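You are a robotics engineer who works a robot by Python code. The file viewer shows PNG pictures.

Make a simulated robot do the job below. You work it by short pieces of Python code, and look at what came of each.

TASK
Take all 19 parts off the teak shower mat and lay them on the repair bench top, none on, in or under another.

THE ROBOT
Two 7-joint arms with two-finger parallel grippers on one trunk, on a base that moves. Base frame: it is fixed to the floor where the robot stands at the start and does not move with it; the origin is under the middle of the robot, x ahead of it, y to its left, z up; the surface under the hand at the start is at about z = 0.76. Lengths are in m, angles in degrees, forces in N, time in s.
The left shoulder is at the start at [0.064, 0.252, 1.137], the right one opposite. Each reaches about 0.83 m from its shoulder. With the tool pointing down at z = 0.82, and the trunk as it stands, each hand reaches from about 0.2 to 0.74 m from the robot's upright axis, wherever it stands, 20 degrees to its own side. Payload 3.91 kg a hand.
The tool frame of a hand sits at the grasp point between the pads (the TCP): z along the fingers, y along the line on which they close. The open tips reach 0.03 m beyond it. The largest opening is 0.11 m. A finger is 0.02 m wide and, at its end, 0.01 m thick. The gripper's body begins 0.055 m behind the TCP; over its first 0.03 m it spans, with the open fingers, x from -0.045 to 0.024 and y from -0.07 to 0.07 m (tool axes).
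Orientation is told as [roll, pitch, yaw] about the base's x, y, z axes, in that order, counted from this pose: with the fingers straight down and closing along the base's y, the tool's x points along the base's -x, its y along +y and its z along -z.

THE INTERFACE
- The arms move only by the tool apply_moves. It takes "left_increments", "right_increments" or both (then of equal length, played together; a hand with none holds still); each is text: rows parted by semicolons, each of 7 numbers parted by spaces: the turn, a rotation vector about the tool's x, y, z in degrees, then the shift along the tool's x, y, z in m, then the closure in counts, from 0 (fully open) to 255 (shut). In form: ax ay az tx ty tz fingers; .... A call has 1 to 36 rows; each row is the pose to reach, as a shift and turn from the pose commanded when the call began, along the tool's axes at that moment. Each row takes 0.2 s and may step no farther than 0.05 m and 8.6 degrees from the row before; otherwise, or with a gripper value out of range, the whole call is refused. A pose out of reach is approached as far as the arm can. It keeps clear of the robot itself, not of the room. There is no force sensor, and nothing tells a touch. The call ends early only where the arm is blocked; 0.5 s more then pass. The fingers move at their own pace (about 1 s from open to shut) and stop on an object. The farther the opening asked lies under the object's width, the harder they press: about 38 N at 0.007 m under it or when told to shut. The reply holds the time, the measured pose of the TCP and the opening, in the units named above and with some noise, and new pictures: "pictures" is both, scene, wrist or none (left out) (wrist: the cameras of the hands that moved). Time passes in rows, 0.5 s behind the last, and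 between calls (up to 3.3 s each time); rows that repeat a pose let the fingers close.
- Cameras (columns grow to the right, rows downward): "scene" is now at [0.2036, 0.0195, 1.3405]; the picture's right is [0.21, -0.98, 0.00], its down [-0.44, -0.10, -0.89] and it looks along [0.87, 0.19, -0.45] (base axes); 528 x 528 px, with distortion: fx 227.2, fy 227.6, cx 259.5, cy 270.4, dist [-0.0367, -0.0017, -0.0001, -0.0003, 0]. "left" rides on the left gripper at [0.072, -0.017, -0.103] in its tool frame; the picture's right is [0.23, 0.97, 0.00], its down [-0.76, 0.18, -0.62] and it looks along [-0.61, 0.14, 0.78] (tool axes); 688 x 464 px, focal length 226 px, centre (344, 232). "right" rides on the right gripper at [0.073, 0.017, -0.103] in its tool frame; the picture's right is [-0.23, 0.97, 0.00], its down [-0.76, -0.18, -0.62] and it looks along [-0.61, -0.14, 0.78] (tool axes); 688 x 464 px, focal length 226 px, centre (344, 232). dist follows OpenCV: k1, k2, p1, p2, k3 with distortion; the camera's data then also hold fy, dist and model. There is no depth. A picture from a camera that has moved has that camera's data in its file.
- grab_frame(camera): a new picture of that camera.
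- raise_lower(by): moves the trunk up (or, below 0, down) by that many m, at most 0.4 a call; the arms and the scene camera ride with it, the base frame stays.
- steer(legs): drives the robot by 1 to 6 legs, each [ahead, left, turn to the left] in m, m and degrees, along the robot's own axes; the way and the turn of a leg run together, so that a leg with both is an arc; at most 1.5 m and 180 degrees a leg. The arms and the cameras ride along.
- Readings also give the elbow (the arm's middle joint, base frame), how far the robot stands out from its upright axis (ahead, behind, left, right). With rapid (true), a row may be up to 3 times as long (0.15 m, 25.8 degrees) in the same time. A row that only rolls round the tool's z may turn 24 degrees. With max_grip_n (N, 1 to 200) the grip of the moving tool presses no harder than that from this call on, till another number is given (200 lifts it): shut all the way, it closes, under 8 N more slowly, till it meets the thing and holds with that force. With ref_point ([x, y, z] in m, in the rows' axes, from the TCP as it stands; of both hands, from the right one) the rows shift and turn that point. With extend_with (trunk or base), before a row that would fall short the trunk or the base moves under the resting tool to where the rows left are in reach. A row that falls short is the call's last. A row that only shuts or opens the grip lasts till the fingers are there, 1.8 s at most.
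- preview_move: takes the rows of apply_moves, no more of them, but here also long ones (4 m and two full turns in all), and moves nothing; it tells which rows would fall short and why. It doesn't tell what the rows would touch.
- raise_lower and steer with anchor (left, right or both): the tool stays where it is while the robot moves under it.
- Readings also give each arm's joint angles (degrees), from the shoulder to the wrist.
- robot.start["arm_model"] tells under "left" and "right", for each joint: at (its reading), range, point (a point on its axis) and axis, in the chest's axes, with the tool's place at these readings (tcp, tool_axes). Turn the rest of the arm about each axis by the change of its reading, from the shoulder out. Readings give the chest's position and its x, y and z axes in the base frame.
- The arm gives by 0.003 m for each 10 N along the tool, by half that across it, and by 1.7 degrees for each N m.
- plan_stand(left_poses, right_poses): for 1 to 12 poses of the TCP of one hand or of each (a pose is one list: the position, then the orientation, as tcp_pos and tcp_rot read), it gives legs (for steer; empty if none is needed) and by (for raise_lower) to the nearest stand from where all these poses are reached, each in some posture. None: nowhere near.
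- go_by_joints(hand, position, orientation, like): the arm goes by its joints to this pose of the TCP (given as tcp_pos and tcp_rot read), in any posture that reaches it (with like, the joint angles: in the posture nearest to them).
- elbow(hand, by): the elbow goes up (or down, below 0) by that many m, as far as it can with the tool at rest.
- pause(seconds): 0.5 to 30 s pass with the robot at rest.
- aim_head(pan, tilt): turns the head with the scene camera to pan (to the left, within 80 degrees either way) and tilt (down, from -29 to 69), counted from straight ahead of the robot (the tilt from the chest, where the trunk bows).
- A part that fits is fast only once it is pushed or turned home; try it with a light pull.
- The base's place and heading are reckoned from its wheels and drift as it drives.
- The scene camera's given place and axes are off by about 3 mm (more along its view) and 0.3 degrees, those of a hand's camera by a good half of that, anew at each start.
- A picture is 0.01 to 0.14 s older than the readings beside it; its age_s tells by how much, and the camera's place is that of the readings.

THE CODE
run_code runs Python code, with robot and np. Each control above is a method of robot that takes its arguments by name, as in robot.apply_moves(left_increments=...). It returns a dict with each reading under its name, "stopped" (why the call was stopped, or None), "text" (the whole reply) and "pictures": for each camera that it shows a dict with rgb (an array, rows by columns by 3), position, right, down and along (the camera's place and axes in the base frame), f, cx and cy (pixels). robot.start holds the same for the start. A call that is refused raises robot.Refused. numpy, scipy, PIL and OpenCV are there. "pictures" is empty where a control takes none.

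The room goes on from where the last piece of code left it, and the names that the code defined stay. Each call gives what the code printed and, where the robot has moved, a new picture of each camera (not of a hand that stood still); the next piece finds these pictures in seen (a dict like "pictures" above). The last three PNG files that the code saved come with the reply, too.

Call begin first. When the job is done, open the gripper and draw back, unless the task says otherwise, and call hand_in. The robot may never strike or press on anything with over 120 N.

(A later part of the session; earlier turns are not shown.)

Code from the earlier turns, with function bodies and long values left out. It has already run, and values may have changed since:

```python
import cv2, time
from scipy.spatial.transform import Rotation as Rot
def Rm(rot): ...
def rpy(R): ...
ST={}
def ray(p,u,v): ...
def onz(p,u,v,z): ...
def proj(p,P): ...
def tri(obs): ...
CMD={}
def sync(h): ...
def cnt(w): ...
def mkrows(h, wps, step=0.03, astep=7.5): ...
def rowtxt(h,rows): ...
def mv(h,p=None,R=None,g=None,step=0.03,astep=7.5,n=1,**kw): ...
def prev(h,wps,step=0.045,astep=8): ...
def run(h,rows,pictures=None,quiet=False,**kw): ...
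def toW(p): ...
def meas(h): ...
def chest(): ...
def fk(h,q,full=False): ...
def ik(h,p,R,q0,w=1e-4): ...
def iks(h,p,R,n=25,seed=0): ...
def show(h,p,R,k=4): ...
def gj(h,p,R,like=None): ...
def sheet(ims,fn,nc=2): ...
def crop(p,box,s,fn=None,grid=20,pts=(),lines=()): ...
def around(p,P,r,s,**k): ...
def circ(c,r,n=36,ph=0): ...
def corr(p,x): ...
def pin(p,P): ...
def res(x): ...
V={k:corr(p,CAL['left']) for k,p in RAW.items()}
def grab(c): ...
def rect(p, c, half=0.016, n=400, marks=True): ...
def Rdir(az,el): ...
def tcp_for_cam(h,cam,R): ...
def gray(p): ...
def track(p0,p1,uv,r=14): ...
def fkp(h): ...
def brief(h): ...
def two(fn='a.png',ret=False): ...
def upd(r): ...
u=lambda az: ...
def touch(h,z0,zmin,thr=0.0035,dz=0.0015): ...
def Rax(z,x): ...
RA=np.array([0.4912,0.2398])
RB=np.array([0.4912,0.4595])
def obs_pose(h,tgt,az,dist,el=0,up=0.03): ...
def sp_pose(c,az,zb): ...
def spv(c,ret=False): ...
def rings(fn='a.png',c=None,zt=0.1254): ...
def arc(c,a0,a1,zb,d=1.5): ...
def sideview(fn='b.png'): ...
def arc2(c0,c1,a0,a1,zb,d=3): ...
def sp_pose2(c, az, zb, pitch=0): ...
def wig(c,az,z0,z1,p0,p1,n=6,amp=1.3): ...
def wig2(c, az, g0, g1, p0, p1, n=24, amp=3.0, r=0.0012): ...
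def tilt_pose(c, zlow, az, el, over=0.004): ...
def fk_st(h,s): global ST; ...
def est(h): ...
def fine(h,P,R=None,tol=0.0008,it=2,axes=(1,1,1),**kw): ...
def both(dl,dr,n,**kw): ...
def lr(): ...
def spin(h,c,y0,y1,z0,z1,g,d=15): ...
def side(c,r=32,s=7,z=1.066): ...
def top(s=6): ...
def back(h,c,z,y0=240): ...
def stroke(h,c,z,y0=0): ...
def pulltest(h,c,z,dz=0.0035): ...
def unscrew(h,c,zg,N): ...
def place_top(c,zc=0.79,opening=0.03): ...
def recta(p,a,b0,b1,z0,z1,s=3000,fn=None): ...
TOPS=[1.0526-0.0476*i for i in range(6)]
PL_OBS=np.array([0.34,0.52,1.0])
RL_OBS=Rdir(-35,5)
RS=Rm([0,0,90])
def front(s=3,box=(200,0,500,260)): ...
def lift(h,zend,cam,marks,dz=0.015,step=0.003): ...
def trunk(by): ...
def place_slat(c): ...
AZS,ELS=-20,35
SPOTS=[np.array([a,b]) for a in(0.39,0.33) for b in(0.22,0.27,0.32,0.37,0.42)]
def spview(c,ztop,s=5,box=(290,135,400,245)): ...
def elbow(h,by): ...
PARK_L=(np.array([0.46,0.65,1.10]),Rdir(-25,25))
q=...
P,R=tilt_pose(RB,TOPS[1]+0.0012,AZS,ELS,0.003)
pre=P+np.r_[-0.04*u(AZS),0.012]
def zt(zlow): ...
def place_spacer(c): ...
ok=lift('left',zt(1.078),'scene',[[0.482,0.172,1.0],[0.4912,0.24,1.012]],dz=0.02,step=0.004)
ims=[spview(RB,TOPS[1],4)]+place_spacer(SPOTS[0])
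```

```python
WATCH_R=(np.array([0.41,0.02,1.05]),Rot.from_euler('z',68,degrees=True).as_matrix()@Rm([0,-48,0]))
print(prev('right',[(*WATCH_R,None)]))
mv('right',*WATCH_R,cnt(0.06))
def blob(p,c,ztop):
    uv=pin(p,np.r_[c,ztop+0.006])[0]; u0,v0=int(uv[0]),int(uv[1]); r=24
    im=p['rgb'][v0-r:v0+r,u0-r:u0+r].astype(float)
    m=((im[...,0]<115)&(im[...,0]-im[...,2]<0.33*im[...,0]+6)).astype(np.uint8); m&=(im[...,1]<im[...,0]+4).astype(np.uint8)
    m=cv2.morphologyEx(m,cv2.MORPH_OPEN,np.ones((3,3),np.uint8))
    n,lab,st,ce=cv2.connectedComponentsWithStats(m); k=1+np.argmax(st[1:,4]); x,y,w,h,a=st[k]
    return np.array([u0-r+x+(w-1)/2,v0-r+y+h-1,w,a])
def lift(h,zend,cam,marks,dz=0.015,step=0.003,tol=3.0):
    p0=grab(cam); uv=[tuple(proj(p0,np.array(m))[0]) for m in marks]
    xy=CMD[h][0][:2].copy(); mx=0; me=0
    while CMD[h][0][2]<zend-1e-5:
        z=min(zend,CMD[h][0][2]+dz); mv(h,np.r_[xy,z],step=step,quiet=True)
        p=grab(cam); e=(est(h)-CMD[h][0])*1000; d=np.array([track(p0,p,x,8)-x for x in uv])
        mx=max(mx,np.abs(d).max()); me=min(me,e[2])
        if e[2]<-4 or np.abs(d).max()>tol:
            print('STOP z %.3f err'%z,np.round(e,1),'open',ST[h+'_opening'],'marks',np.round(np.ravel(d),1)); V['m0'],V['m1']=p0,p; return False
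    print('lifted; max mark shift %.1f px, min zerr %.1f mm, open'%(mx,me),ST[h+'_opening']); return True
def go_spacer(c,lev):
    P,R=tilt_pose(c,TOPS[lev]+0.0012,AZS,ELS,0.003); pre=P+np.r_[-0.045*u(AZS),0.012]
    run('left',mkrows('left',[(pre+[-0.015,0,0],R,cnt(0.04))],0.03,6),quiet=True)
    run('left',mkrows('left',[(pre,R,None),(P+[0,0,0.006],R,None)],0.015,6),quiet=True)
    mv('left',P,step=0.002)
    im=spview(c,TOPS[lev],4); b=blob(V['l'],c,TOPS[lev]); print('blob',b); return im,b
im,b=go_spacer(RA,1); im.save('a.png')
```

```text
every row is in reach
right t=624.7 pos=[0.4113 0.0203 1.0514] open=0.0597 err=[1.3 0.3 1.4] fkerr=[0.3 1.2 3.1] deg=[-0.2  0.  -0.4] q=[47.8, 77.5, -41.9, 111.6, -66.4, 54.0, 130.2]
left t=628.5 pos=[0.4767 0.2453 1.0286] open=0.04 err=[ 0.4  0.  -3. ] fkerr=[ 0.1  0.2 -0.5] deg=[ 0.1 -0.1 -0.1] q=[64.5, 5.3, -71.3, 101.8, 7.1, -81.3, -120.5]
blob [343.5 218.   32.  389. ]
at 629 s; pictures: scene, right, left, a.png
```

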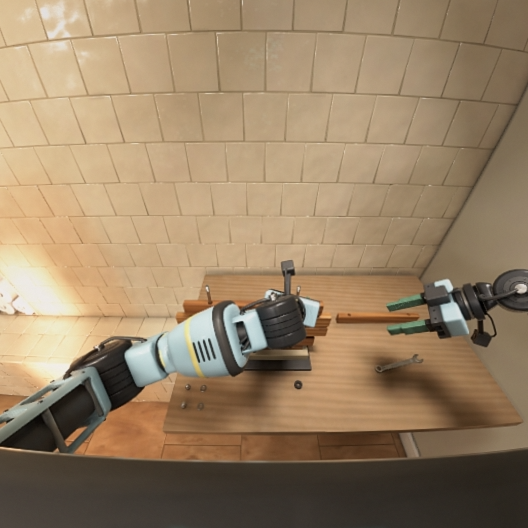

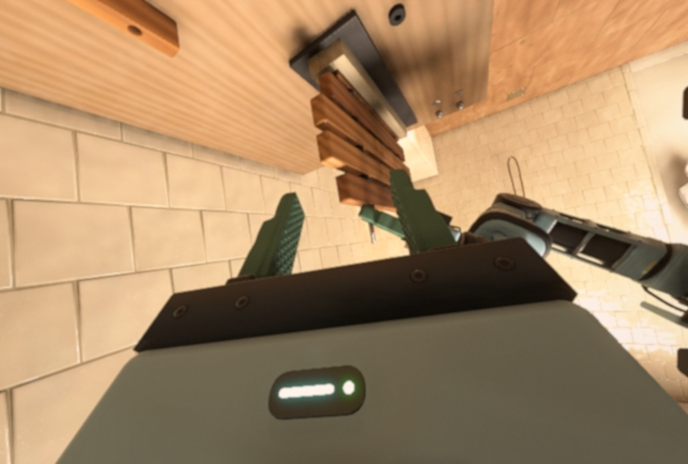

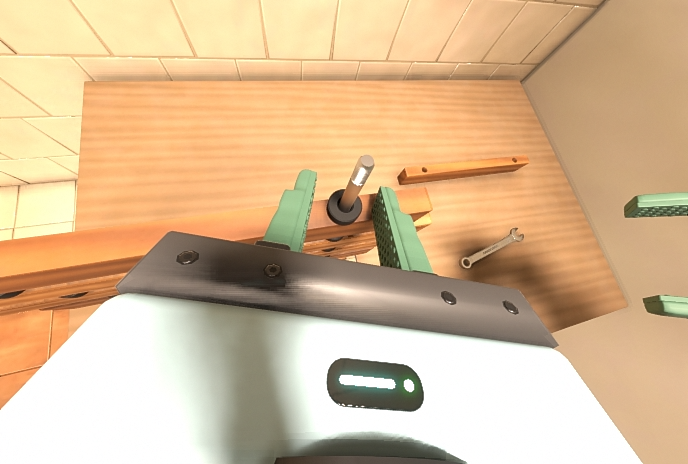

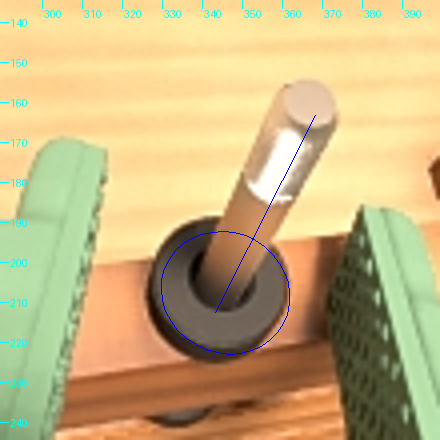

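```python
HALF=[0.149,0.179,0.209,0.209,0.179,0.149]
def take_spacer(c,lev,spot):
    mv('left',g=cnt(0.029),quiet=True); mv('left',g=255,max_grip_n=12)
    assert 0.020<ST['left_opening']<0.0235
    marks=[[0.4912,0.35-HALF[lev],TOPS[lev]-0.008]]
    ok=lift('left',zt(1.078),'right',marks,dz=0.02,step=0.004,tol=3.5)
    assert ok
    im=spview(c,TOPS[lev],4); print('blob',blob(V['l'],c,1.0768))
    return [im]+place_spacer(spot)
ims=take_spacer(RA,1,SPOTS[1]); sheet(ims,'a.png',3)
```

```text
left t=630.5 pos=[0.4776 0.2448 1.0316] open=0.0218 err=[ 1.3 -0.4  0. ] fkerr=[-0.1 -0.1 -0.5] deg=[ 0.   0.  -0.3] q=[63.9, 4.9, -70.4, 101.9, 6.7, -81.6, -121.4]
lifted; max mark shift 0.4 px, min zerr -0.5 mm, open 0.0218
blob [347.5 225.   38.  711. ]
left t=640.1 pos=[0.374  0.2758 0.792 ] open=0.0218 err=[-1.1  0.4 -0.6] fkerr=[-1.2  0.7 -1.2] deg=[ 0.1  0.1 -0.1] q=[43.5, 11.7, -89.3, 92.2, -21.8, -64.5, -99.0]
[[0.7886 0.7871 0.7856 0.7841]
 [0.7879 0.7865 0.7863 0.7863]
 [0.7883 0.787  0.7855 0.7857]]
left t=645.2 pos=[0.377 0.279 0.876] open=0.034 err=[ 1.9  3.6 -0.6] fkerr=[ 0.1  3.  -1.2] deg=[-0.  -0.2 -0.2] q=[47.8, 13.8, -85.8, 106.6, -14.2, -75.1, -106.8]
at 645 s; pictures: scene, left, a.png
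```

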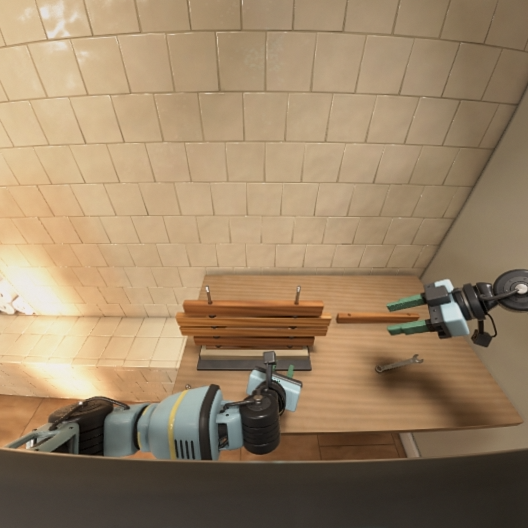

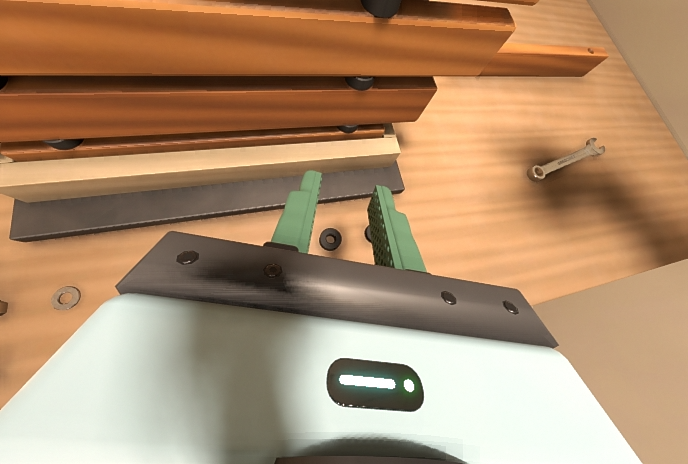

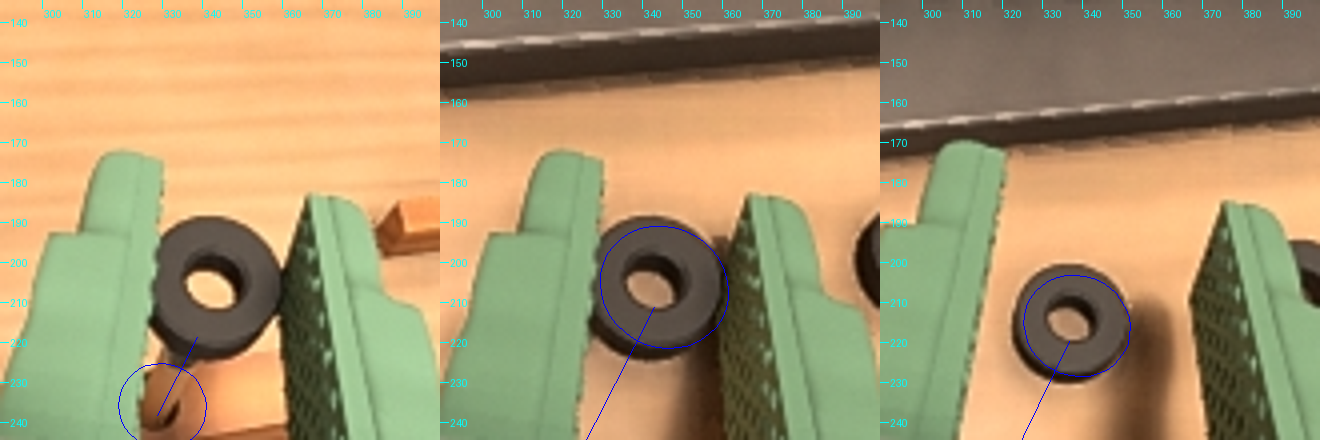

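```python
def go_slat(lev,b=0.352):
    mv('left',[0.36,0.42,0.98],Rdir(-25,25),quiet=True)
    mv('left',PL_OBS,RL_OBS)
    mv('right',[0.46,0.06,1.13],RS,cnt(0.045),quiet=True)
    mv('right',[0.4912,b,1.13],RS,quiet=True)
    mv('right',[0.4912,b,TOPS[lev]+0.042],step=0.015)
    V['r']=p=grab('right'); return rect(p,np.array([0.4912,b,TOPS[lev]]),0.05,500)
def grip_slat(lev,b=0.352,a=0.4910):
    mv('right',[a,b,TOPS[lev]-0.002],step=0.012)
    mv('right',g=cnt(0.026),quiet=True); mv('right',g=255,max_grip_n=200)
    assert 0.0185<ST['right_opening']<0.0215
im=go_slat(1); grip_slat(1)
ims=[im,front(2)]
ok=lift('right',1.125,'left',[[0.482,0.35+HALF[2],TOPS[2]-0.037],[0.4912,0.4595,TOPS[2]+0.005]],dz=0.015,step=0.003)
ims.append(front(2)); sheet(ims,'a.png',3)
```

```text
left t=648.1 pos=[0.3394 0.5213 1.    ] open=0.034 err=[-0.6  1.3 -0. ] fkerr=[-2.2  1.7  0.5] deg=[ 0.1  0.  -0.3] q=[34.6, 71.0, -73.7, 136.4, -63.8, -35.5, -68.9]
right t=654.3 pos=[0.4947 0.3508 1.0475] open=0.0446 err=[ 3.5 -1.2  0.5] fkerr=[ 1.5 -0.4  1.4] deg=[ 0.1 -0.1 -0.1] q=[96.5, 5.2, -84.0, 70.9, -96.3, 93.6, 155.3]
right t=655.5 pos=[0.4932 0.3505 1.0048] open=0.0446 err=[ 2.2 -1.5  1.8] fkerr=[ 0.8 -0.5  1.7] deg=[ 0.1 -0.1 -0.1] q=[92.8, 5.2, -86.2, 70.4, -98.9, 89.9, 155.0]
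right t=657.0 pos=[0.491  0.3505 1.0044] open=0.0197 err=[ 0.  -1.5  1.4] fkerr=[-0.1 -0.4  1.7] deg=[ 0.1 -0.  -0.1] q=[92.8, 5.2, -86.2, 70.5, -98.8, 90.0, 155.1]
STOP z 1.048 err [0.5 0.6 0. ] open 0.0197 marks [ -0.2   0.2 -35.3  11.9]
at 661 s; pictures: scene, right, left, a.png
```

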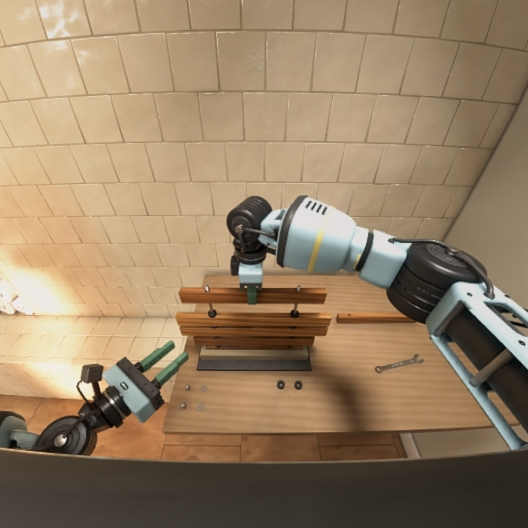

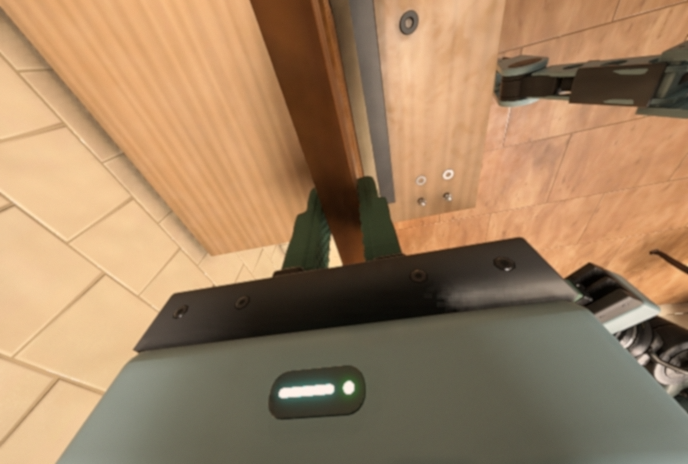

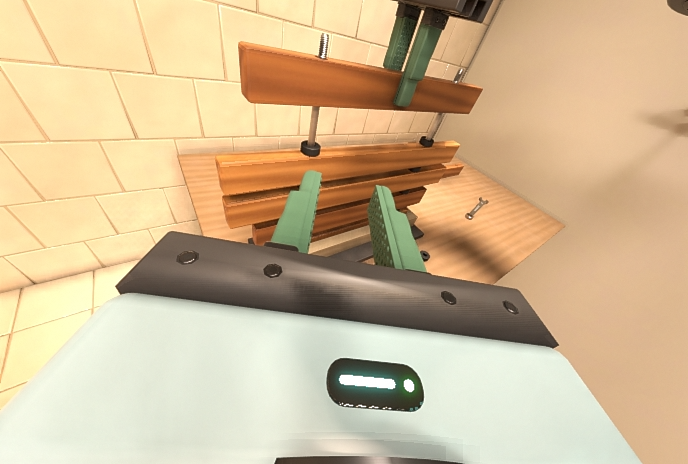

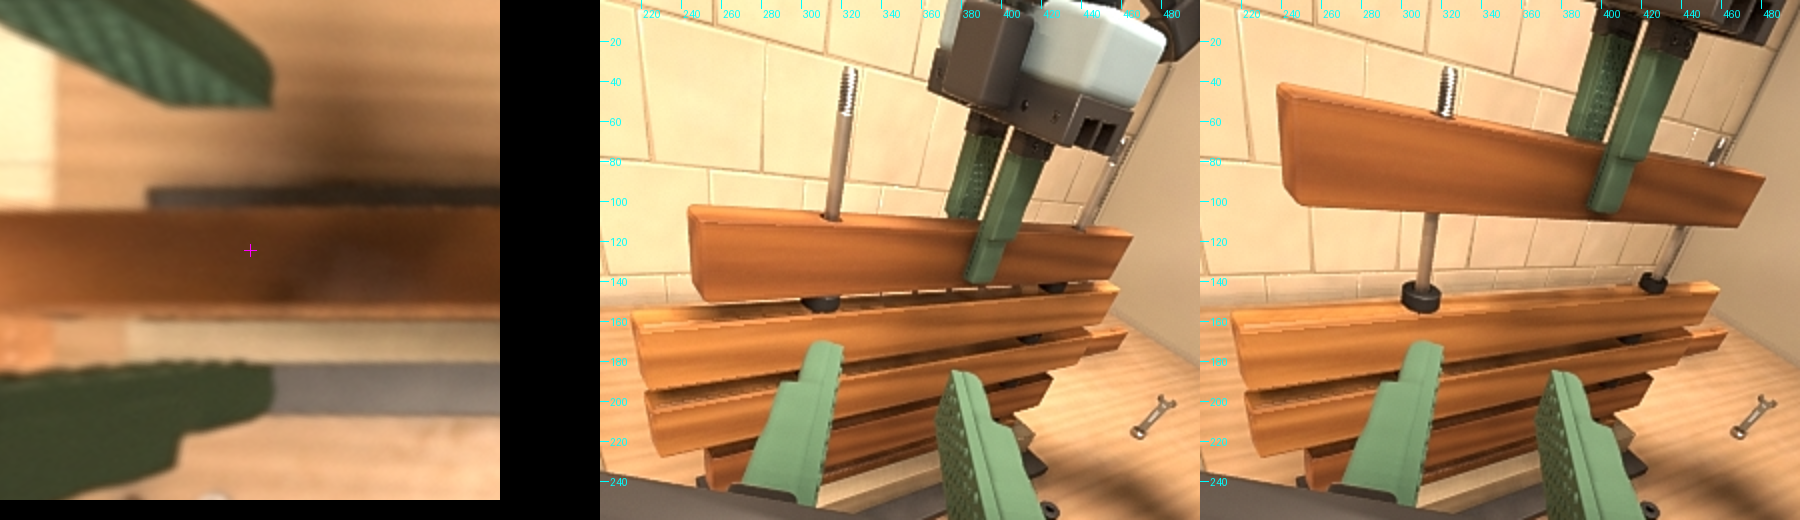

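```python
ok=lift('right',1.125,'left',[[0.482,0.35+HALF[2],TOPS[2]-0.037]],dz=0.015,step=0.003); assert ok
MID_L=(np.array([0.40,0.37,1.05]),Rdir(-20,35))
def carry_slat(c,low):
    mv('right',[0.49,c[1]+0.02,1.125],step=0.025)
    mv('right',[0.47,c[1],1.03],step=0.025,quiet=True)
    mv('left',*MID_L)
    if low: trunk(-0.13)
    else: mv('right',np.r_[c,0.95],step=0.02,quiet=True)
    im=place_slat(c)
    mv('right',[0.47,-0.06,0.98],quiet=True)
    if low: trunk(0.13)
    mv('right',*WATCH_R,cnt(0.06))
    return im
carry_slat(np.array([0.57,-0.10]),True).save('a.png')
```

```text
lifted; max mark shift 0.6 px, min zerr 0.0 mm, open 0.0197
right t=672.0 pos=[ 0.4883 -0.0793  1.1265] open=0.0197 err=[-1.7  0.7  1.5] fkerr=[-2.9 -0.5  2.2] deg=[ 0.1 -0.1 -0.1] q=[100.0, 58.2, -76.1, 84.0, -91.9, 102.7, 115.6]
left t=674.8 pos=[0.4004 0.3709 1.0508] open=0.034 err=[0.4 0.9 0.8] fkerr=[-0.1  1.   1.3] deg=[-0.1  0.   0. ] q=[67.7, 28.5, -76.4, 132.8, 12.9, -89.4, -110.8]
trunk None [] [0.0399 0.3376 1.1157] [-0.369, 0.146]
left t=676.9 pos=[0.3993 0.3703 0.9207] open=0.034 err=[-0.3  0.4 -0.7] fkerr=[ 0.3 -0.4  0.7] deg=[-0.1  0.2 -0. ] q=[83.8, 25.8, -77.3, 141.6, 9.7, -100.2, -109.1]
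right t=676.9 pos=[ 0.4712 -0.0984  0.9036] open=0.0197 err=[ 0.2  0.7 -0.1] fkerr=[-0.2 -0.7  0.1] deg=[ 0.   0.3 -0.1] q=[84.3, 67.3, -47.3, 100.8, -100.8, 102.0, 117.7]
right t=679.9 pos=[ 0.5716 -0.101   0.8011] open=0.0197 err=[ 1.6 -1.  -1.9] fkerr=[ 0.5 -2.1 -0.6] deg=[ 0.1 -0.  -0.1] q=[86.2, 49.0, -53.1, 70.5, -113.4, 92.2, 104.2]
[[0.799  0.7975 0.796  0.7945]
 [0.7977 0.7977 0.7977 0.7977]
 [0.7986 0.799  0.7985 0.7985]]
right t=682.6 pos=[ 0.5689 -0.0996  0.7942] open=0.0318 err=[-1.1  0.4 -1.3] fkerr=[-0.7  2.  -1.2] deg=[ 0.   0.1 -0.2] q=[85.6, 48.6, -53.3, 70.1, -113.5, 91.7, 104.1]
right t=684.5 pos=[ 0.5687 -0.1007  0.8694] open=0.0318 err=[-1.3 -0.7 -0.6] fkerr=[-0.4  1.1 -0.3] deg=[ 0.   0.1 -0.2] q=[91.7, 50.5, -51.4, 74.0, -111.2, 100.4, 105.8]
trunk None [] [-0.0147  0.3382  1.2463] [-0.499, 0.016]
left t=688.3 pos=[0.401  0.3711 1.0486] open=0.034 err=[0.9 0.3 0.3] fkerr=[-0.9 -0.3 -0.3] deg=[ 0.1 -0.   0.2] q=[75.7, 29.4, -83.4, 133.1, 14.7, -88.4, -103.9]
right t=688.3 pos=[ 0.4705 -0.0612  1.1068] open=0.0318 err=[ 1.1 -0.6  0.7] fkerr=[-1.1  0.6 -0.7] deg=[ 0.2 -0.  -0.1] q=[81.8, 56.3, -52.0, 91.7, -100.9, 111.1, 119.8]
right t=690.4 pos=[0.4095 0.0187 1.052 ] open=0.0595 err=[-0.5 -1.3  2. ] fkerr=[ 0.2 -1.6  1.5] deg=[-0.1 -0.1 -0. ] q=[45.8, 77.6, -39.5, 111.6, -66.3, 54.6, 129.7]
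at 690 s; pictures: scene, right, left, a.png
```

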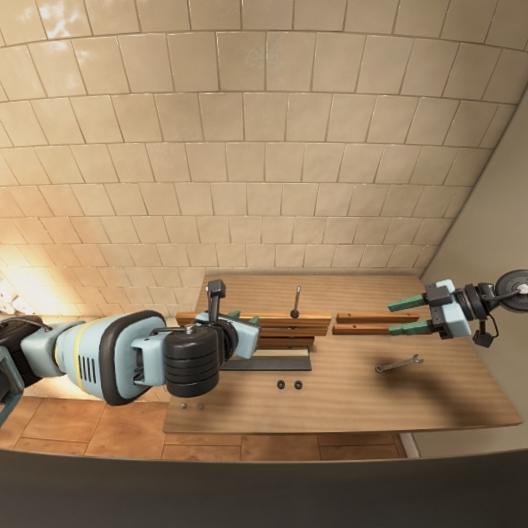

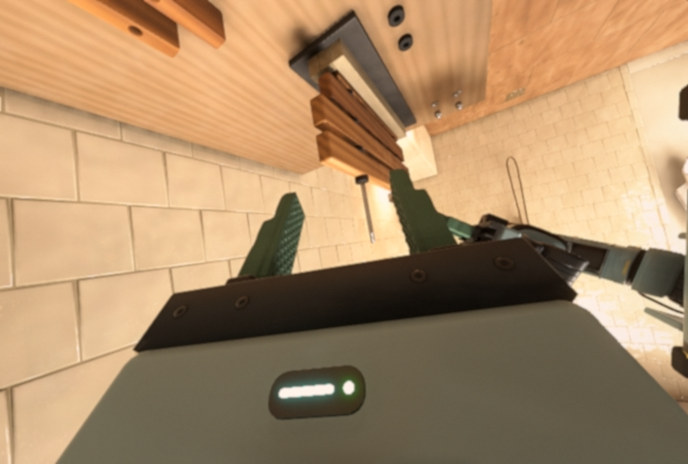

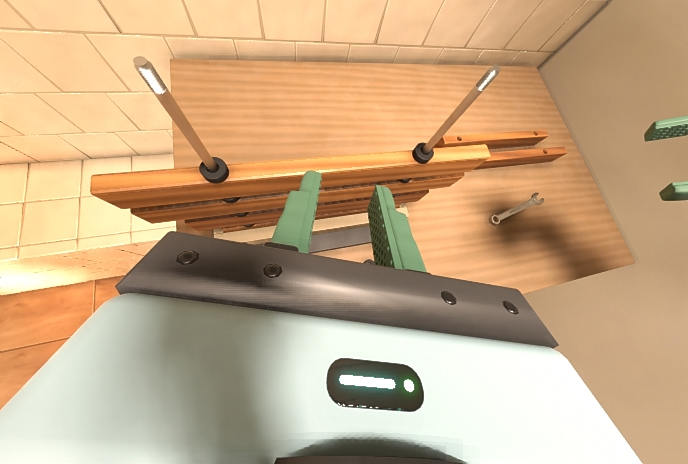

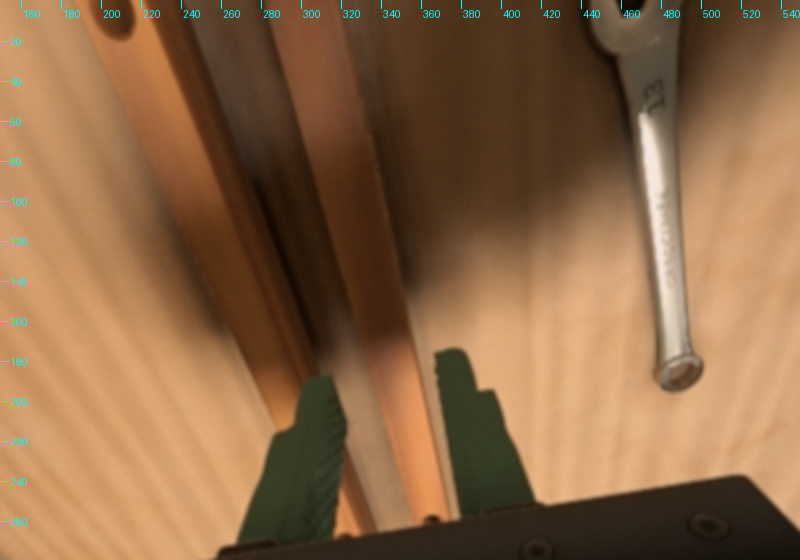

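```python
im,b=go_spacer(RA,2); ims=[im]
assert abs(b[0]-343)<3
ims+=take_spacer(RA,2,SPOTS[2])
im,b=go_spacer(RB,2); ims.append(im)
sheet(ims,'a.png',5)
```

```text
left t=694.2 pos=[0.4755 0.2435 0.9869] open=0.04 err=[-0.8 -1.7  2.9] fkerr=[ 0.1 -1.8  2.9] deg=[-0.  -0.1 -0. ] q=[73.7, 7.7, -87.2, 98.7, 10.3, -75.2, -104.4]
blob [340. 224.  31. 551.]
Traceback (most recent call last):
  File "code94", line 3, in <module>
    assert abs(b[0]-343)<3
           ^^^^^^^^^^^^^^^
AssertionError
at 694 s; pictures: scene, left
```

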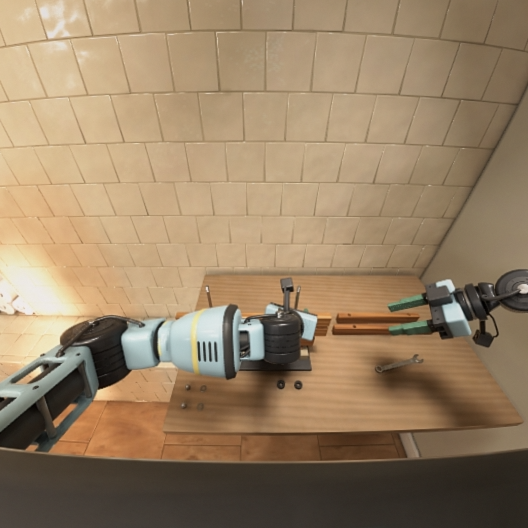

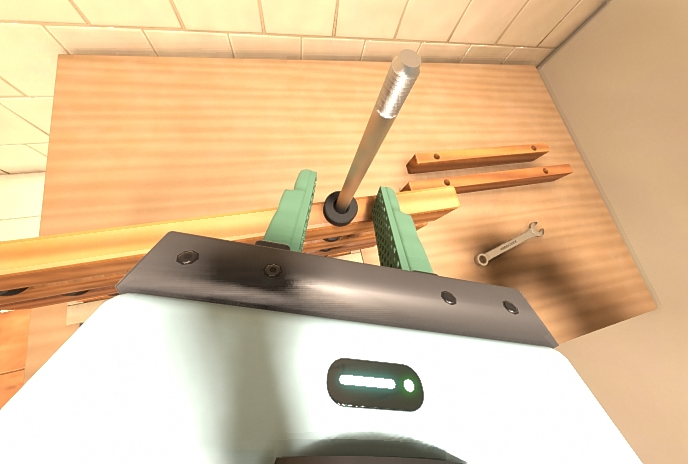

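```python
def trim(c,lev):
    P,R=tilt_pose(c,TOPS[lev]+0.0012,AZS,ELS,0.003)
    for i in range(3):
        im=spview(c,TOPS[lev],4); b=blob(V['l'],c,TOPS[lev]); e=est('left')-P
        dy=(b[0]-342.9)*0.00066 if 29<=b[2]<=37 else -(e@R[:,1])
        ds=e[:2]@u(AZS)
        print('trim blob',b,'e',np.round(e*1000,1),'dy %.1f'%(dy*1000))
        d=np.zeros(3)
        if abs(dy)>0.0008: d+=R[:,1]*dy
        if e[2]>0.0012 or e[2]<-0.0012: d[2]-=e[2]*0.8
        if abs(ds)>0.0018: d[:2]-=u(AZS)*ds*0.7
        if not d.any() or i==2: break
        CMD['left']=(CMD['left'][0]-d,CMD['left'][1]); mv('left',P,R,n=2,quiet=True)
    assert abs(dy)<0.002 and abs(e[2])<0.0025
    return im
def go_spacer(c,lev):
    P,R=tilt_pose(c,TOPS[lev]+0.0012,AZS,ELS,0.003); pre=P+np.r_[-0.045*u(AZS),0.012]
    run('left',mkrows('left',[(pre+[-0.015,0,0],R,cnt(0.04))],0.03,6),quiet=True)
    run('left',mkrows('left',[(pre,R,None),(P+[0,0,0.007],R,None)],0.015,6),quiet=True)
    mv('left',P,step=0.002)
    return trim(c,lev)
ims=[trim(RA,2)]
ims+=take_spacer(RA,2,SPOTS[2])
ims.append(go_spacer(RB,2))
sheet(ims,'a.png',5)
```

```text
trim blob [340. 223.  31. 551.] e [-0.3 -1.7  2.9] dy -1.9
trim blob [345. 223.  33. 562.] e [ 1.1  0.8 -0.2] dy 1.4
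trim blob [342.5 222.   32.  583. ] e [-0.7 -0.5 -2.2] dy -0.3
left t=697.6 pos=[0.4752 0.2453 0.9816] open=0.0219 err=[-1.1  0.1 -2.4] fkerr=[-0.5 -1.  -1.9] deg=[-0.  -0.1 -0. ] q=[73.3, 7.8, -87.5, 98.5, 9.9, -74.9, -104.2]
lifted; max mark shift 0.4 px, min zerr -1.7 mm, open 0.022
blob [347.5 226.   38.  743. ]
left t=710.2 pos=[0.3737 0.3243 0.7912] open=0.022 err=[-1.4 -1.1 -1.4] fkerr=[ 0.  -1.3 -1.6] deg=[-0. -0. -0.] q=[55.1, 18.4, -103.5, 98.5, -17.9, -67.3, -85.7]
[[0.7886 0.7871 0.7856 0.7841 0.7826]
 [0.7863 0.7857 0.7855 0.7854 0.7853]
 [0.7867 0.7858 0.7851 0.7852 0.7867]]
left t=715.9 pos=[0.3746 0.3253 0.8765] open=0.0337 err=[-0.5 -0.1 -0.1] fkerr=[-0.  -0.4 -0.9] deg=[-0.1  0.1  0.2] q=[60.5, 21.3, -99.3, 113.1, -9.6, -76.6, -93.0]
left t=720.3 pos=[0.4763 0.4634 0.9839] open=0.0401 err=[ 0.  -1.6 -0.1] fkerr=[ 1.1 -1.6 -1. ] deg=[-0.1  0.   0.1] q=[77.3, 45.6, -91.7, 121.0, 12.8, -59.3, -103.7]
trim blob [341.5 222.   32.  538. ] e [ 0.5 -1.6 -0.5] dy -0.9
trim blob [343. 222.  33. 548.] e [ 0.9  0.4 -0.7] dy 0.1
at 721 s; pictures: scene, left
```

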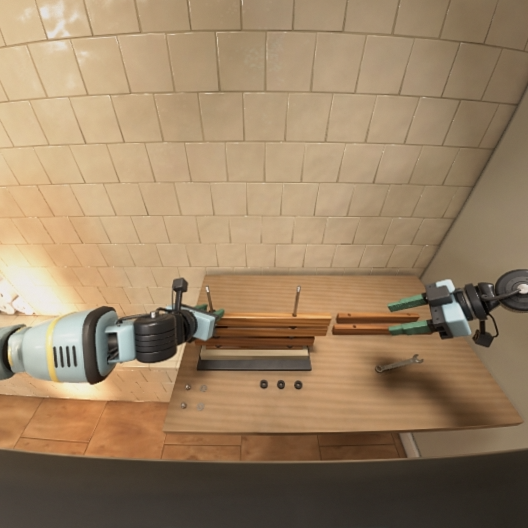

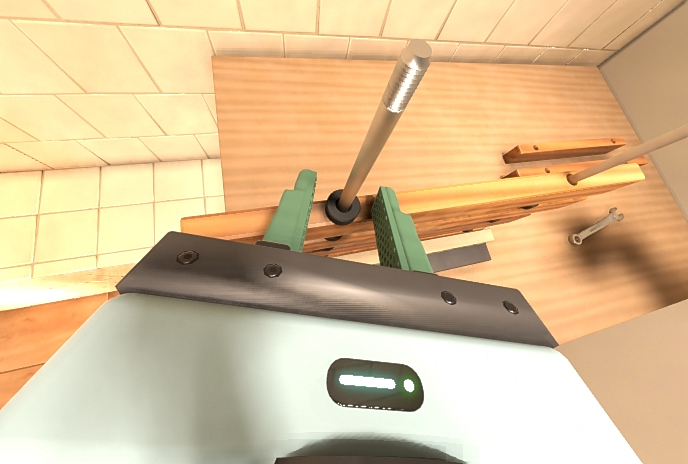

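```python
ims=take_spacer(RB,2,SPOTS[3])
ims.append(go_slat(2,0.366))
grip_slat(2,0.366)
ims.append(front(2)); sheet(ims,'a.png',3)
def clear_rod(h):
    pts=fk(h,ST[h+'_joint angles'],True)[2]; w,e=pts[5],pts[3]; d=(e-w)/np.linalg.norm(e-w)
    for c in(RA,RB):
        o=[]
        for z in np.arange(0.9,1.066,0.015):
            r=np.r_[c,z]-w; t=np.clip(r@d,0,0.3); o.append((np.linalg.norm(r-t*d),t))
        print('forearm axis to rod',np.round(min(o),3))
clear_rod('right')
```

```text
left t=722.9 pos=[0.4766 0.4662 0.9825] open=0.022 err=[ 0.3  1.3 -1.5] fkerr=[ 1.  -0.6 -0.4] deg=[-0.1  0.   0. ] q=[77.3, 45.8, -91.7, 121.1, 12.7, -59.2, -103.7]
lifted; max mark shift 1.0 px, min zerr -0.8 mm, open 0.022
blob [347. 222.  37. 678.]
left t=736.1 pos=[0.3767 0.3761 0.7928] open=0.022 err=[1.6 0.7 0.2] fkerr=[ 1.6  0.2 -1.2] deg=[-0.1  0.   0. ] q=[57.0, 26.4, -105.8, 103.8, -19.4, -65.1, -83.1]
[[0.7886 0.7871 0.7856 0.7841]
 [0.7875 0.7874 0.7873 0.7873]
 [0.7876 0.7862 0.7857 0.7871]]
left t=740.9 pos=[0.3762 0.3745 0.8772] open=0.0339 err=[ 1.1 -0.9  0.6] fkerr=[ 0.4 -0.1  1.3] deg=[ 0.   0.1 -0.1] q=[64.0, 29.5, -103.1, 118.4, -10.0, -73.6, -89.9]
left t=743.4 pos=[0.3407 0.5174 1.0015] open=0.0339 err=[ 0.7 -2.6  1.5] fkerr=[-0.6 -2.6 -0. ] deg=[0.1 0.  0.2] q=[62.4, 70.4, -104.2, 136.8, -64.1, -45.0, -64.3]
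right t=750.5 pos=[0.491  0.3664 1.002 ] open=0.0445 err=[-0.2  0.4  2.6] fkerr=[-0.4 -0.5  4.6] deg=[-0.  -0.1 -0.1] q=[92.7, 2.7, -86.5, 67.9, -99.0, 89.7, 155.1]
right t=751.6 pos=[0.4895 0.3666 0.9581] open=0.0445 err=[-1.5  0.6  2.7] fkerr=[-0.7 -0.1  3.2] deg=[-0.  -0.  -0.1] q=[88.9, 2.0, -88.7, 65.7, -101.5, 85.8, 154.1]
right t=752.7 pos=[0.4894 0.3665 0.9581] open=0.0197 err=[-1.6  0.5  2.7] fkerr=[-0.8 -0.3  2.5] deg=[-0.  -0.  -0.1] q=[88.8, 2.0, -88.7, 65.6, -101.5, 85.8, 154.1]
forearm axis to rod [0.114 0.099]
forearm axis to rod [0.125 0.   ]
at 753 s; pictures: scene, right, left, a.png
```

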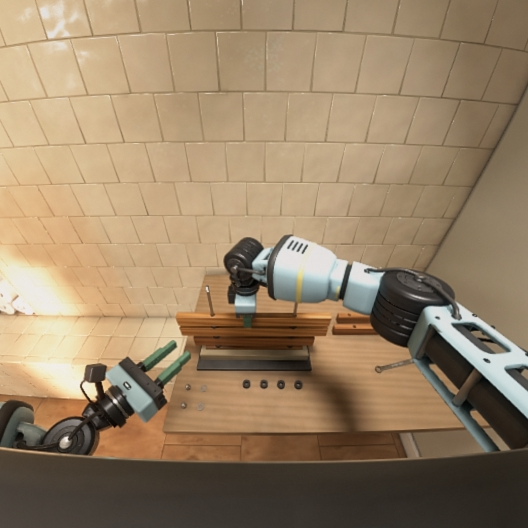

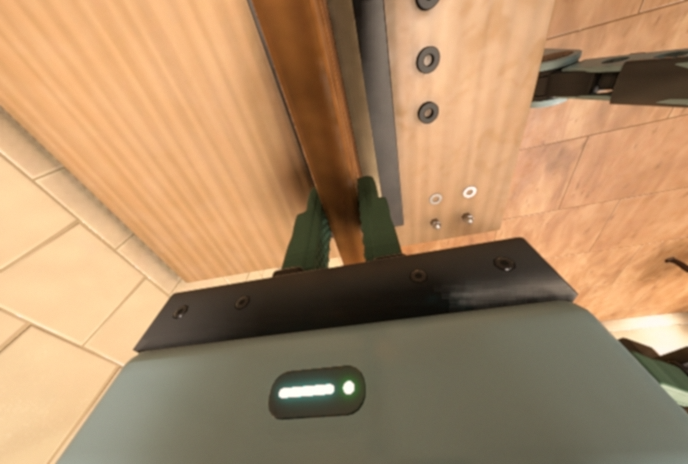

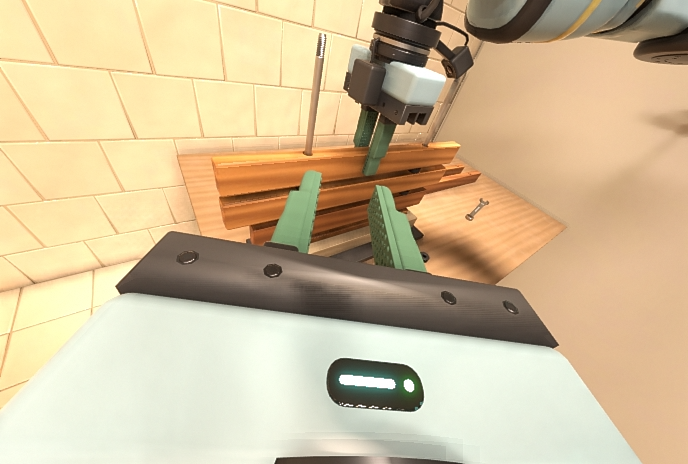

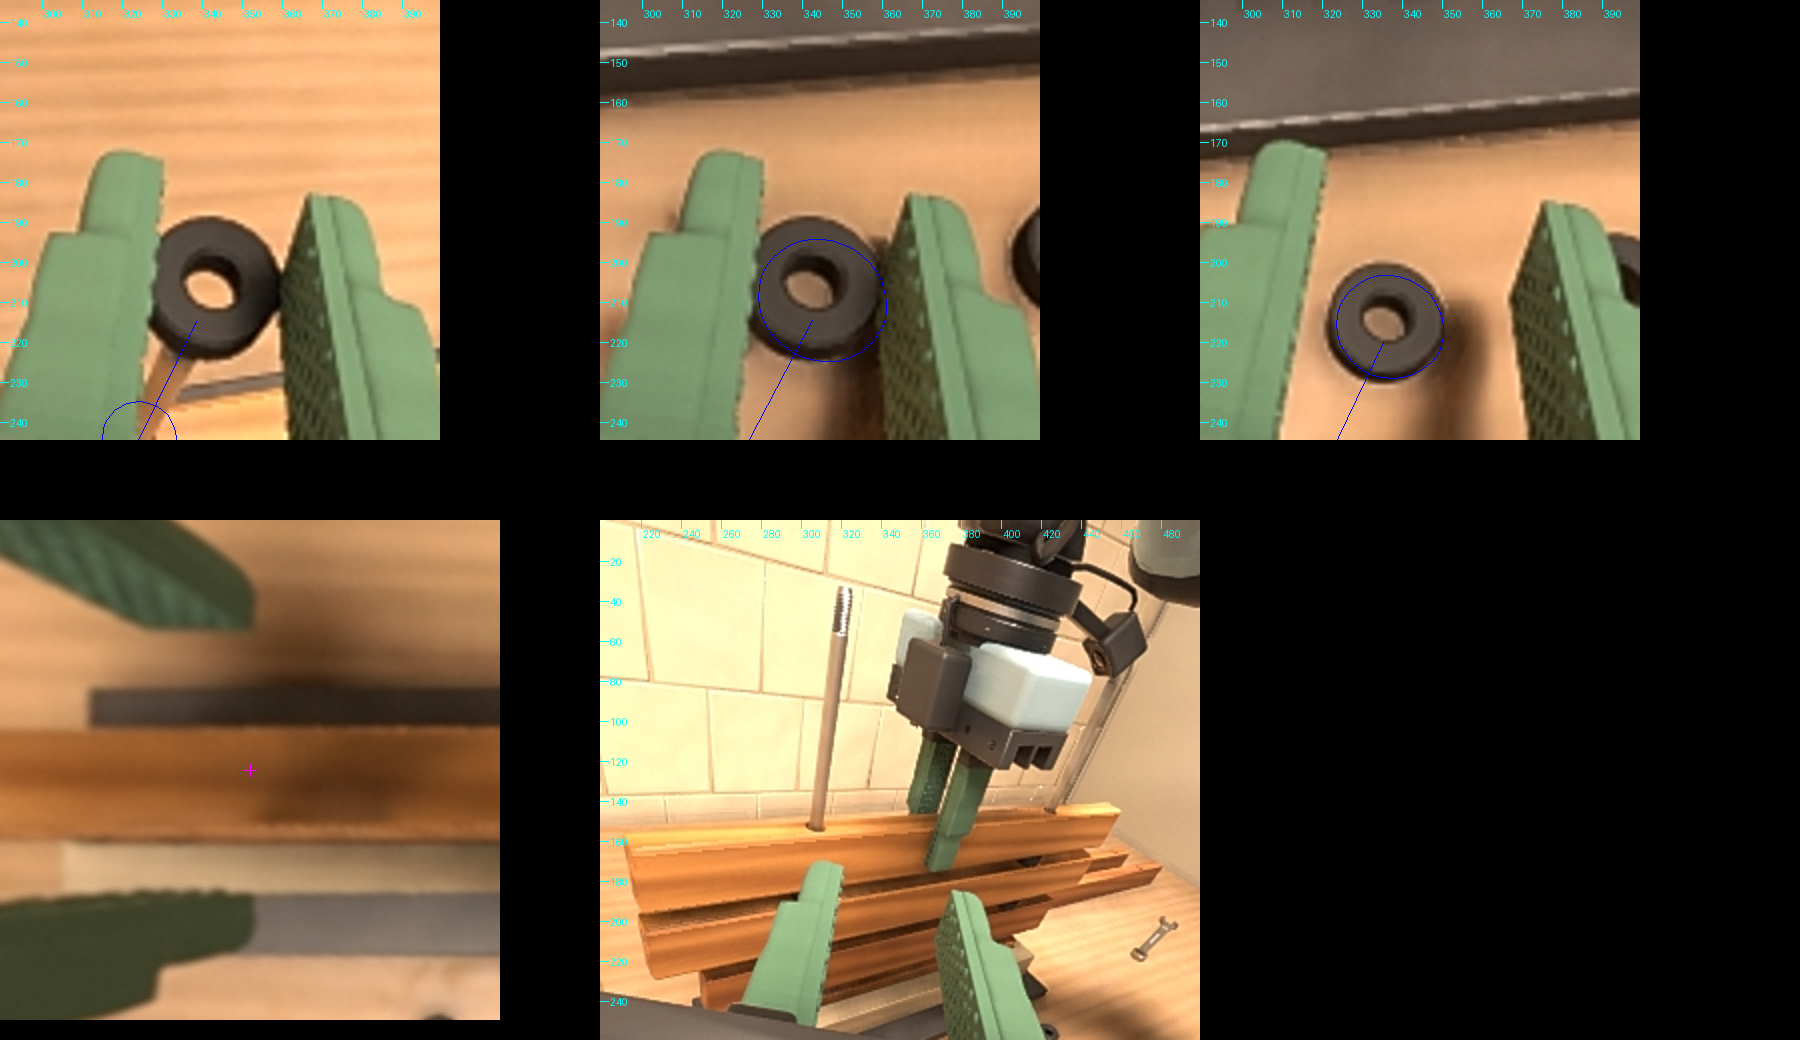

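```python
def place_slat(c):
    mv('right',np.r_[c,0.86],RS,step=0.02,quiet=True)
    mv('right',np.r_[c,0.812],step=0.012)
    P=CMD['right'][0].copy(); P[2]=est('right')[2]; CMD['right']=(P,CMD['right'][1])
    mv('right',np.r_[c,0.803],step=0.005,quiet=True)
    o=touch('right',0.8005,0.786,thr=0.003)
    mv('right',CMD['right'][0]+[0,0,0.001],g=cnt(0.032))
    mv('right',np.r_[c,0.87],step=0.012)
    return crop(grab('right'),(150,0,550,280),2)
ok=lift('right',1.125,'left',[[0.482,0.35+HALF[3],TOPS[3]-0.037]],dz=0.015,step=0.003); assert ok
a=front(2)
sheet([a,carry_slat(np.array([0.52,-0.09]),True)],'a.png')
```

```text
lifted; max mark shift 1.0 px, min zerr 0.0 mm, open 0.0197
right t=772.3 pos=[ 0.4905 -0.072   1.1266] open=0.0197 err=[ 0.5 -2.   1.6] fkerr=[ 1.1 -0.6  1.7] deg=[-0.  -0.  -0.1] q=[100.4, 57.1, -76.4, 83.8, -91.8, 102.9, 116.6]
left t=775.2 pos=[0.399  0.3728 1.0503] open=0.0339 err=[-1.   2.8  0.3] fkerr=[0.  1.8 0.6] deg=[ 0.3  0.1 -0.1] q=[85.0, 30.2, -92.7, 133.1, 17.8, -85.3, -95.7]
trunk None [] [0.0405 0.337  1.112 ] [-0.369, 0.146]
left t=777.3 pos=[0.3997 0.3706 0.9205] open=0.0339 err=[-1.   0.3 -0.1] fkerr=[ 1.  -0.3  0.1] deg=[-0.1  0.1 -0.2] q=[93.1, 27.3, -84.5, 141.7, 13.8, -98.3, -100.8]
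right t=777.3 pos=[ 0.4697 -0.0898  0.9023] open=0.0197 err=[-0.5  0.7 -0.3] fkerr=[ 0.5 -0.7  0.3] deg=[ 0.3  0.1 -0.1] q=[85.0, 66.9, -47.6, 102.0, -100.5, 102.3, 119.3]
right t=779.9 pos=[ 0.5219 -0.09    0.8132] open=0.0197 err=[1.9 0.  1.2] fkerr=[ 1.1 -1.1  0.5] deg=[-0.2 -0.1  0. ] q=[81.5, 57.4, -51.9, 87.3, -109.8, 93.4, 112.6]
[[0.8005 0.799  0.7975 0.796  0.7945]
 [0.7997 0.7977 0.7977 0.7977 0.7977]
 [0.7984 0.7983 0.7982 0.7983 0.7982]]
right t=783.6 pos=[ 0.5206 -0.0882  0.7929] open=0.0318 err=[ 0.6  1.8 -2.6] fkerr=[ 0.3  0.4 -1.9] deg=[ 0.  -0.1  0.1] q=[80.0, 56.6, -52.5, 85.9, -110.8, 91.2, 112.1]
right t=785.3 pos=[ 0.5194 -0.0895  0.8683] open=0.0318 err=[-0.6  0.5 -1.7] fkerr=[-0.8  0.2 -1.9] deg=[ 0.  -0.1  0.1] q=[86.1, 58.3, -49.7, 89.6, -107.3, 100.3, 113.7]
trunk None [] [-0.0143  0.3373  1.2503] [-0.499, 0.016]
left t=788.9 pos=[0.4012 0.3696 1.0484] open=0.0339 err=[-0.8 -0.2 -0.1] fkerr=[0.8 0.2 0.1] deg=[ 0.1 -0.   0.1] q=[79.2, 29.9, -87.7, 132.4, 15.9, -86.4, -100.3]
right t=788.9 pos=[ 0.4703 -0.0584  1.1066] open=0.0318 err=[-0.4  0.5 -0.2] fkerr=[ 0.4 -0.5  0.2] deg=[-0.1  0.1 -0. ] q=[81.0, 55.8, -52.1, 91.2, -101.3, 111.0, 119.6]
right t=791.0 pos=[0.4087 0.0197 1.0519] open=0.0595 err=[-1.3 -0.3  1.9] fkerr=[ 0.1 -1.4  2.9] deg=[-0.   0.2 -0.1] q=[46.7, 77.9, -40.5, 111.6, -65.7, 54.6, 129.6]
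at 791 s; pictures: scene, right, left, a.png
```

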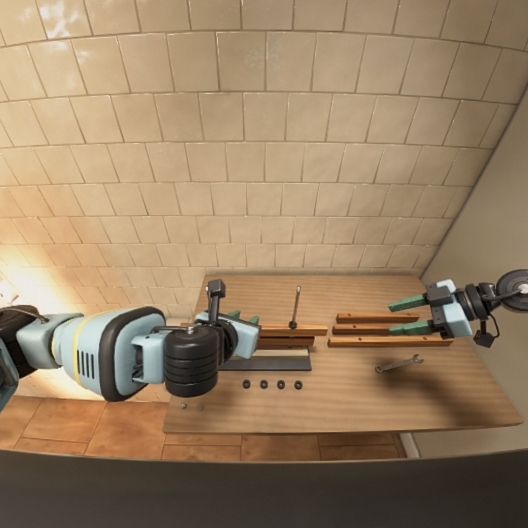

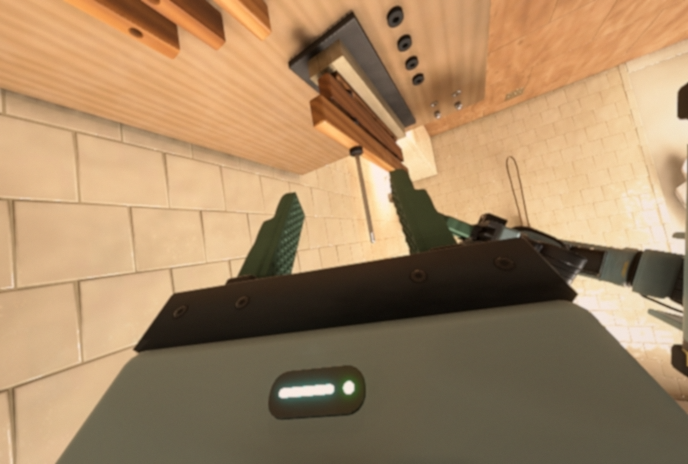

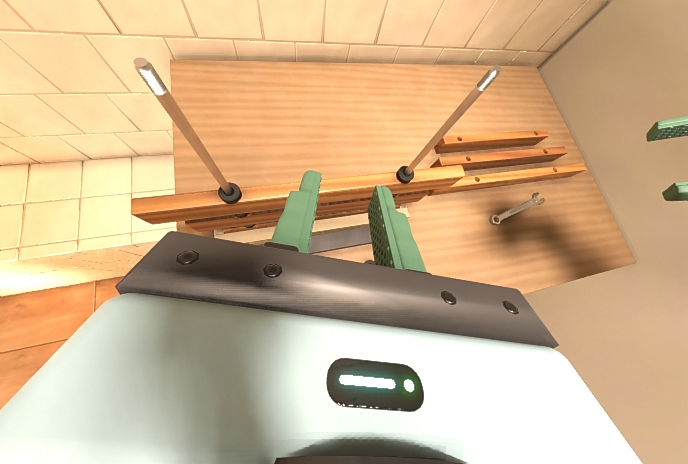

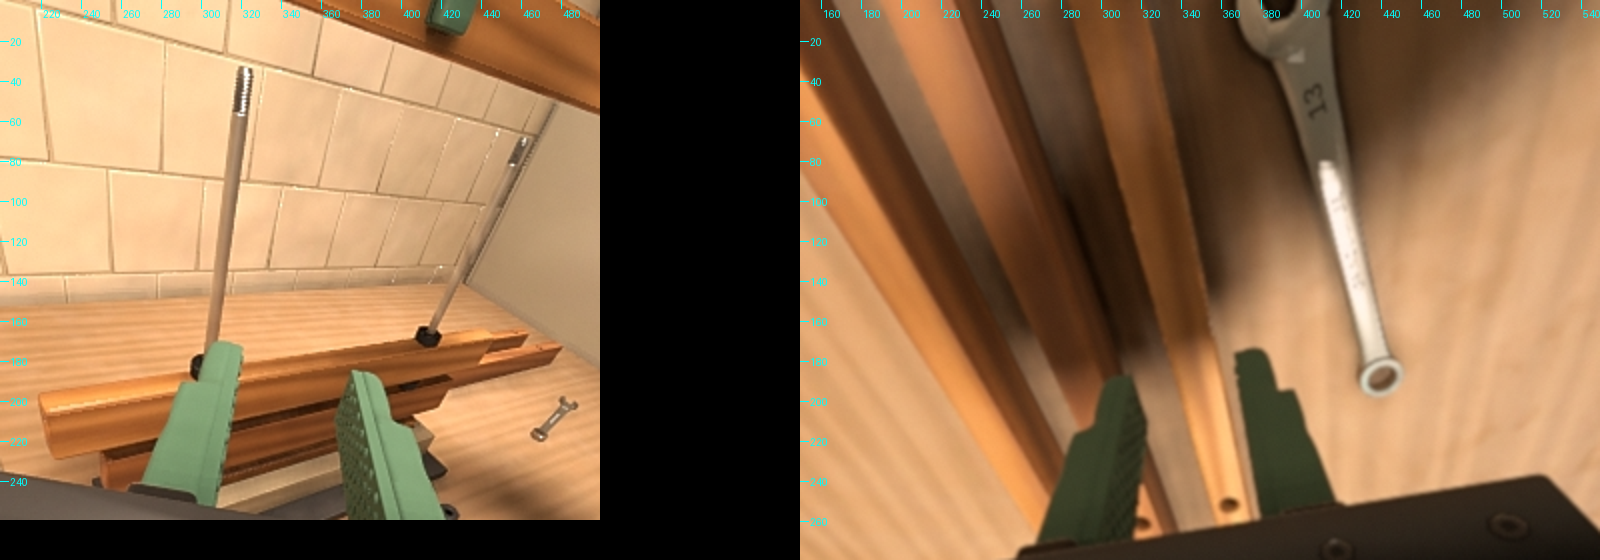

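```python
ims=[go_spacer(RA,3)]
ims+=take_spacer(RA,3,SPOTS[4])
ims.append(go_spacer(RB,3))
P0,R=tilt_pose(SPOTS[5],0.7612,AZS,ELS,0.003)
print(prev('left',[(np.r_[CMD['left'][0][:2],1.1],R,None),(np.array([0.42,0.46,1.09]),R,None),(np.r_[P0[0]+0.02,P0[1],0.93],R,None),(P0,R,None)]))
sheet(ims,'a.png',5)
```

```text
left t=795.0 pos=[0.4747 0.2444 0.9373] open=0.04 err=[-1.7 -0.8  0.9] fkerr=[-0.  -0.8  1.3] deg=[ 0.  -0.2  0.2] q=[72.5, 7.3, -93.4, 94.1, 6.7, -70.2, -98.7]
trim blob [341.5 222.   32.  554. ] e [-0.8 -0.8  1.1] dy -0.9
trim blob [343.5 222.   32.  559. ] e [-0.2  0.4  0.8] dy 0.4
left t=797.5 pos=[0.4757 0.2472 0.9374] open=0.0216 err=[-0.6  2.   1. ] fkerr=[1.2 0.6 2.5] deg=[-0.  -0.2 -0. ] q=[72.6, 7.6, -93.3, 94.3, 6.7, -70.0, -98.8]
lifted; max mark shift 0.8 px, min zerr 0.0 mm, open 0.0216
blob [347.5 222.   38.  680. ]
left t=814.2 pos=[0.3721 0.4275 0.794 ] open=0.0216 err=[-3.   2.1  1.4] fkerr=[-2.3  2.6  1.8] deg=[ 0.  -0.1 -0. ] q=[55.5, 35.3, -104.3, 108.4, -22.7, -60.9, -83.5]
[[0.7886 0.7871]
 [0.7894 0.7886]
 [0.7903 0.7897]]
left t=817.9 pos=[0.3728 0.4257 0.8776] open=0.0337 err=[-2.4  0.3  1. ] fkerr=[-2.8  0.8  1.6] deg=[ 0.1 -0.2  0. ] q=[62.6, 39.0, -102.4, 122.9, -12.7, -68.9, -90.6]
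left t=821.5 pos=[0.475  0.4674 0.937 ] open=0.0399 err=[-1.4  2.5  0.6] fkerr=[-1.8  2.7  1.3] deg=[ 0.1 -0.1 -0. ] q=[75.0, 44.6, -96.8, 116.7, 5.1, -55.2, -98.5]
trim blob [345. 220.  33. 535.] e [-1.6  2.6  1. ] dy 1.4
trim blob [342. 224.  33. 539.] e [0.7 0.2 1.2] dy -0.6
trim blob [341. 223.  33. 546.] e [ 0.5 -1.1 -0.6] dy -1.3
every row is in reach
at 823 s; pictures: scene, left
```

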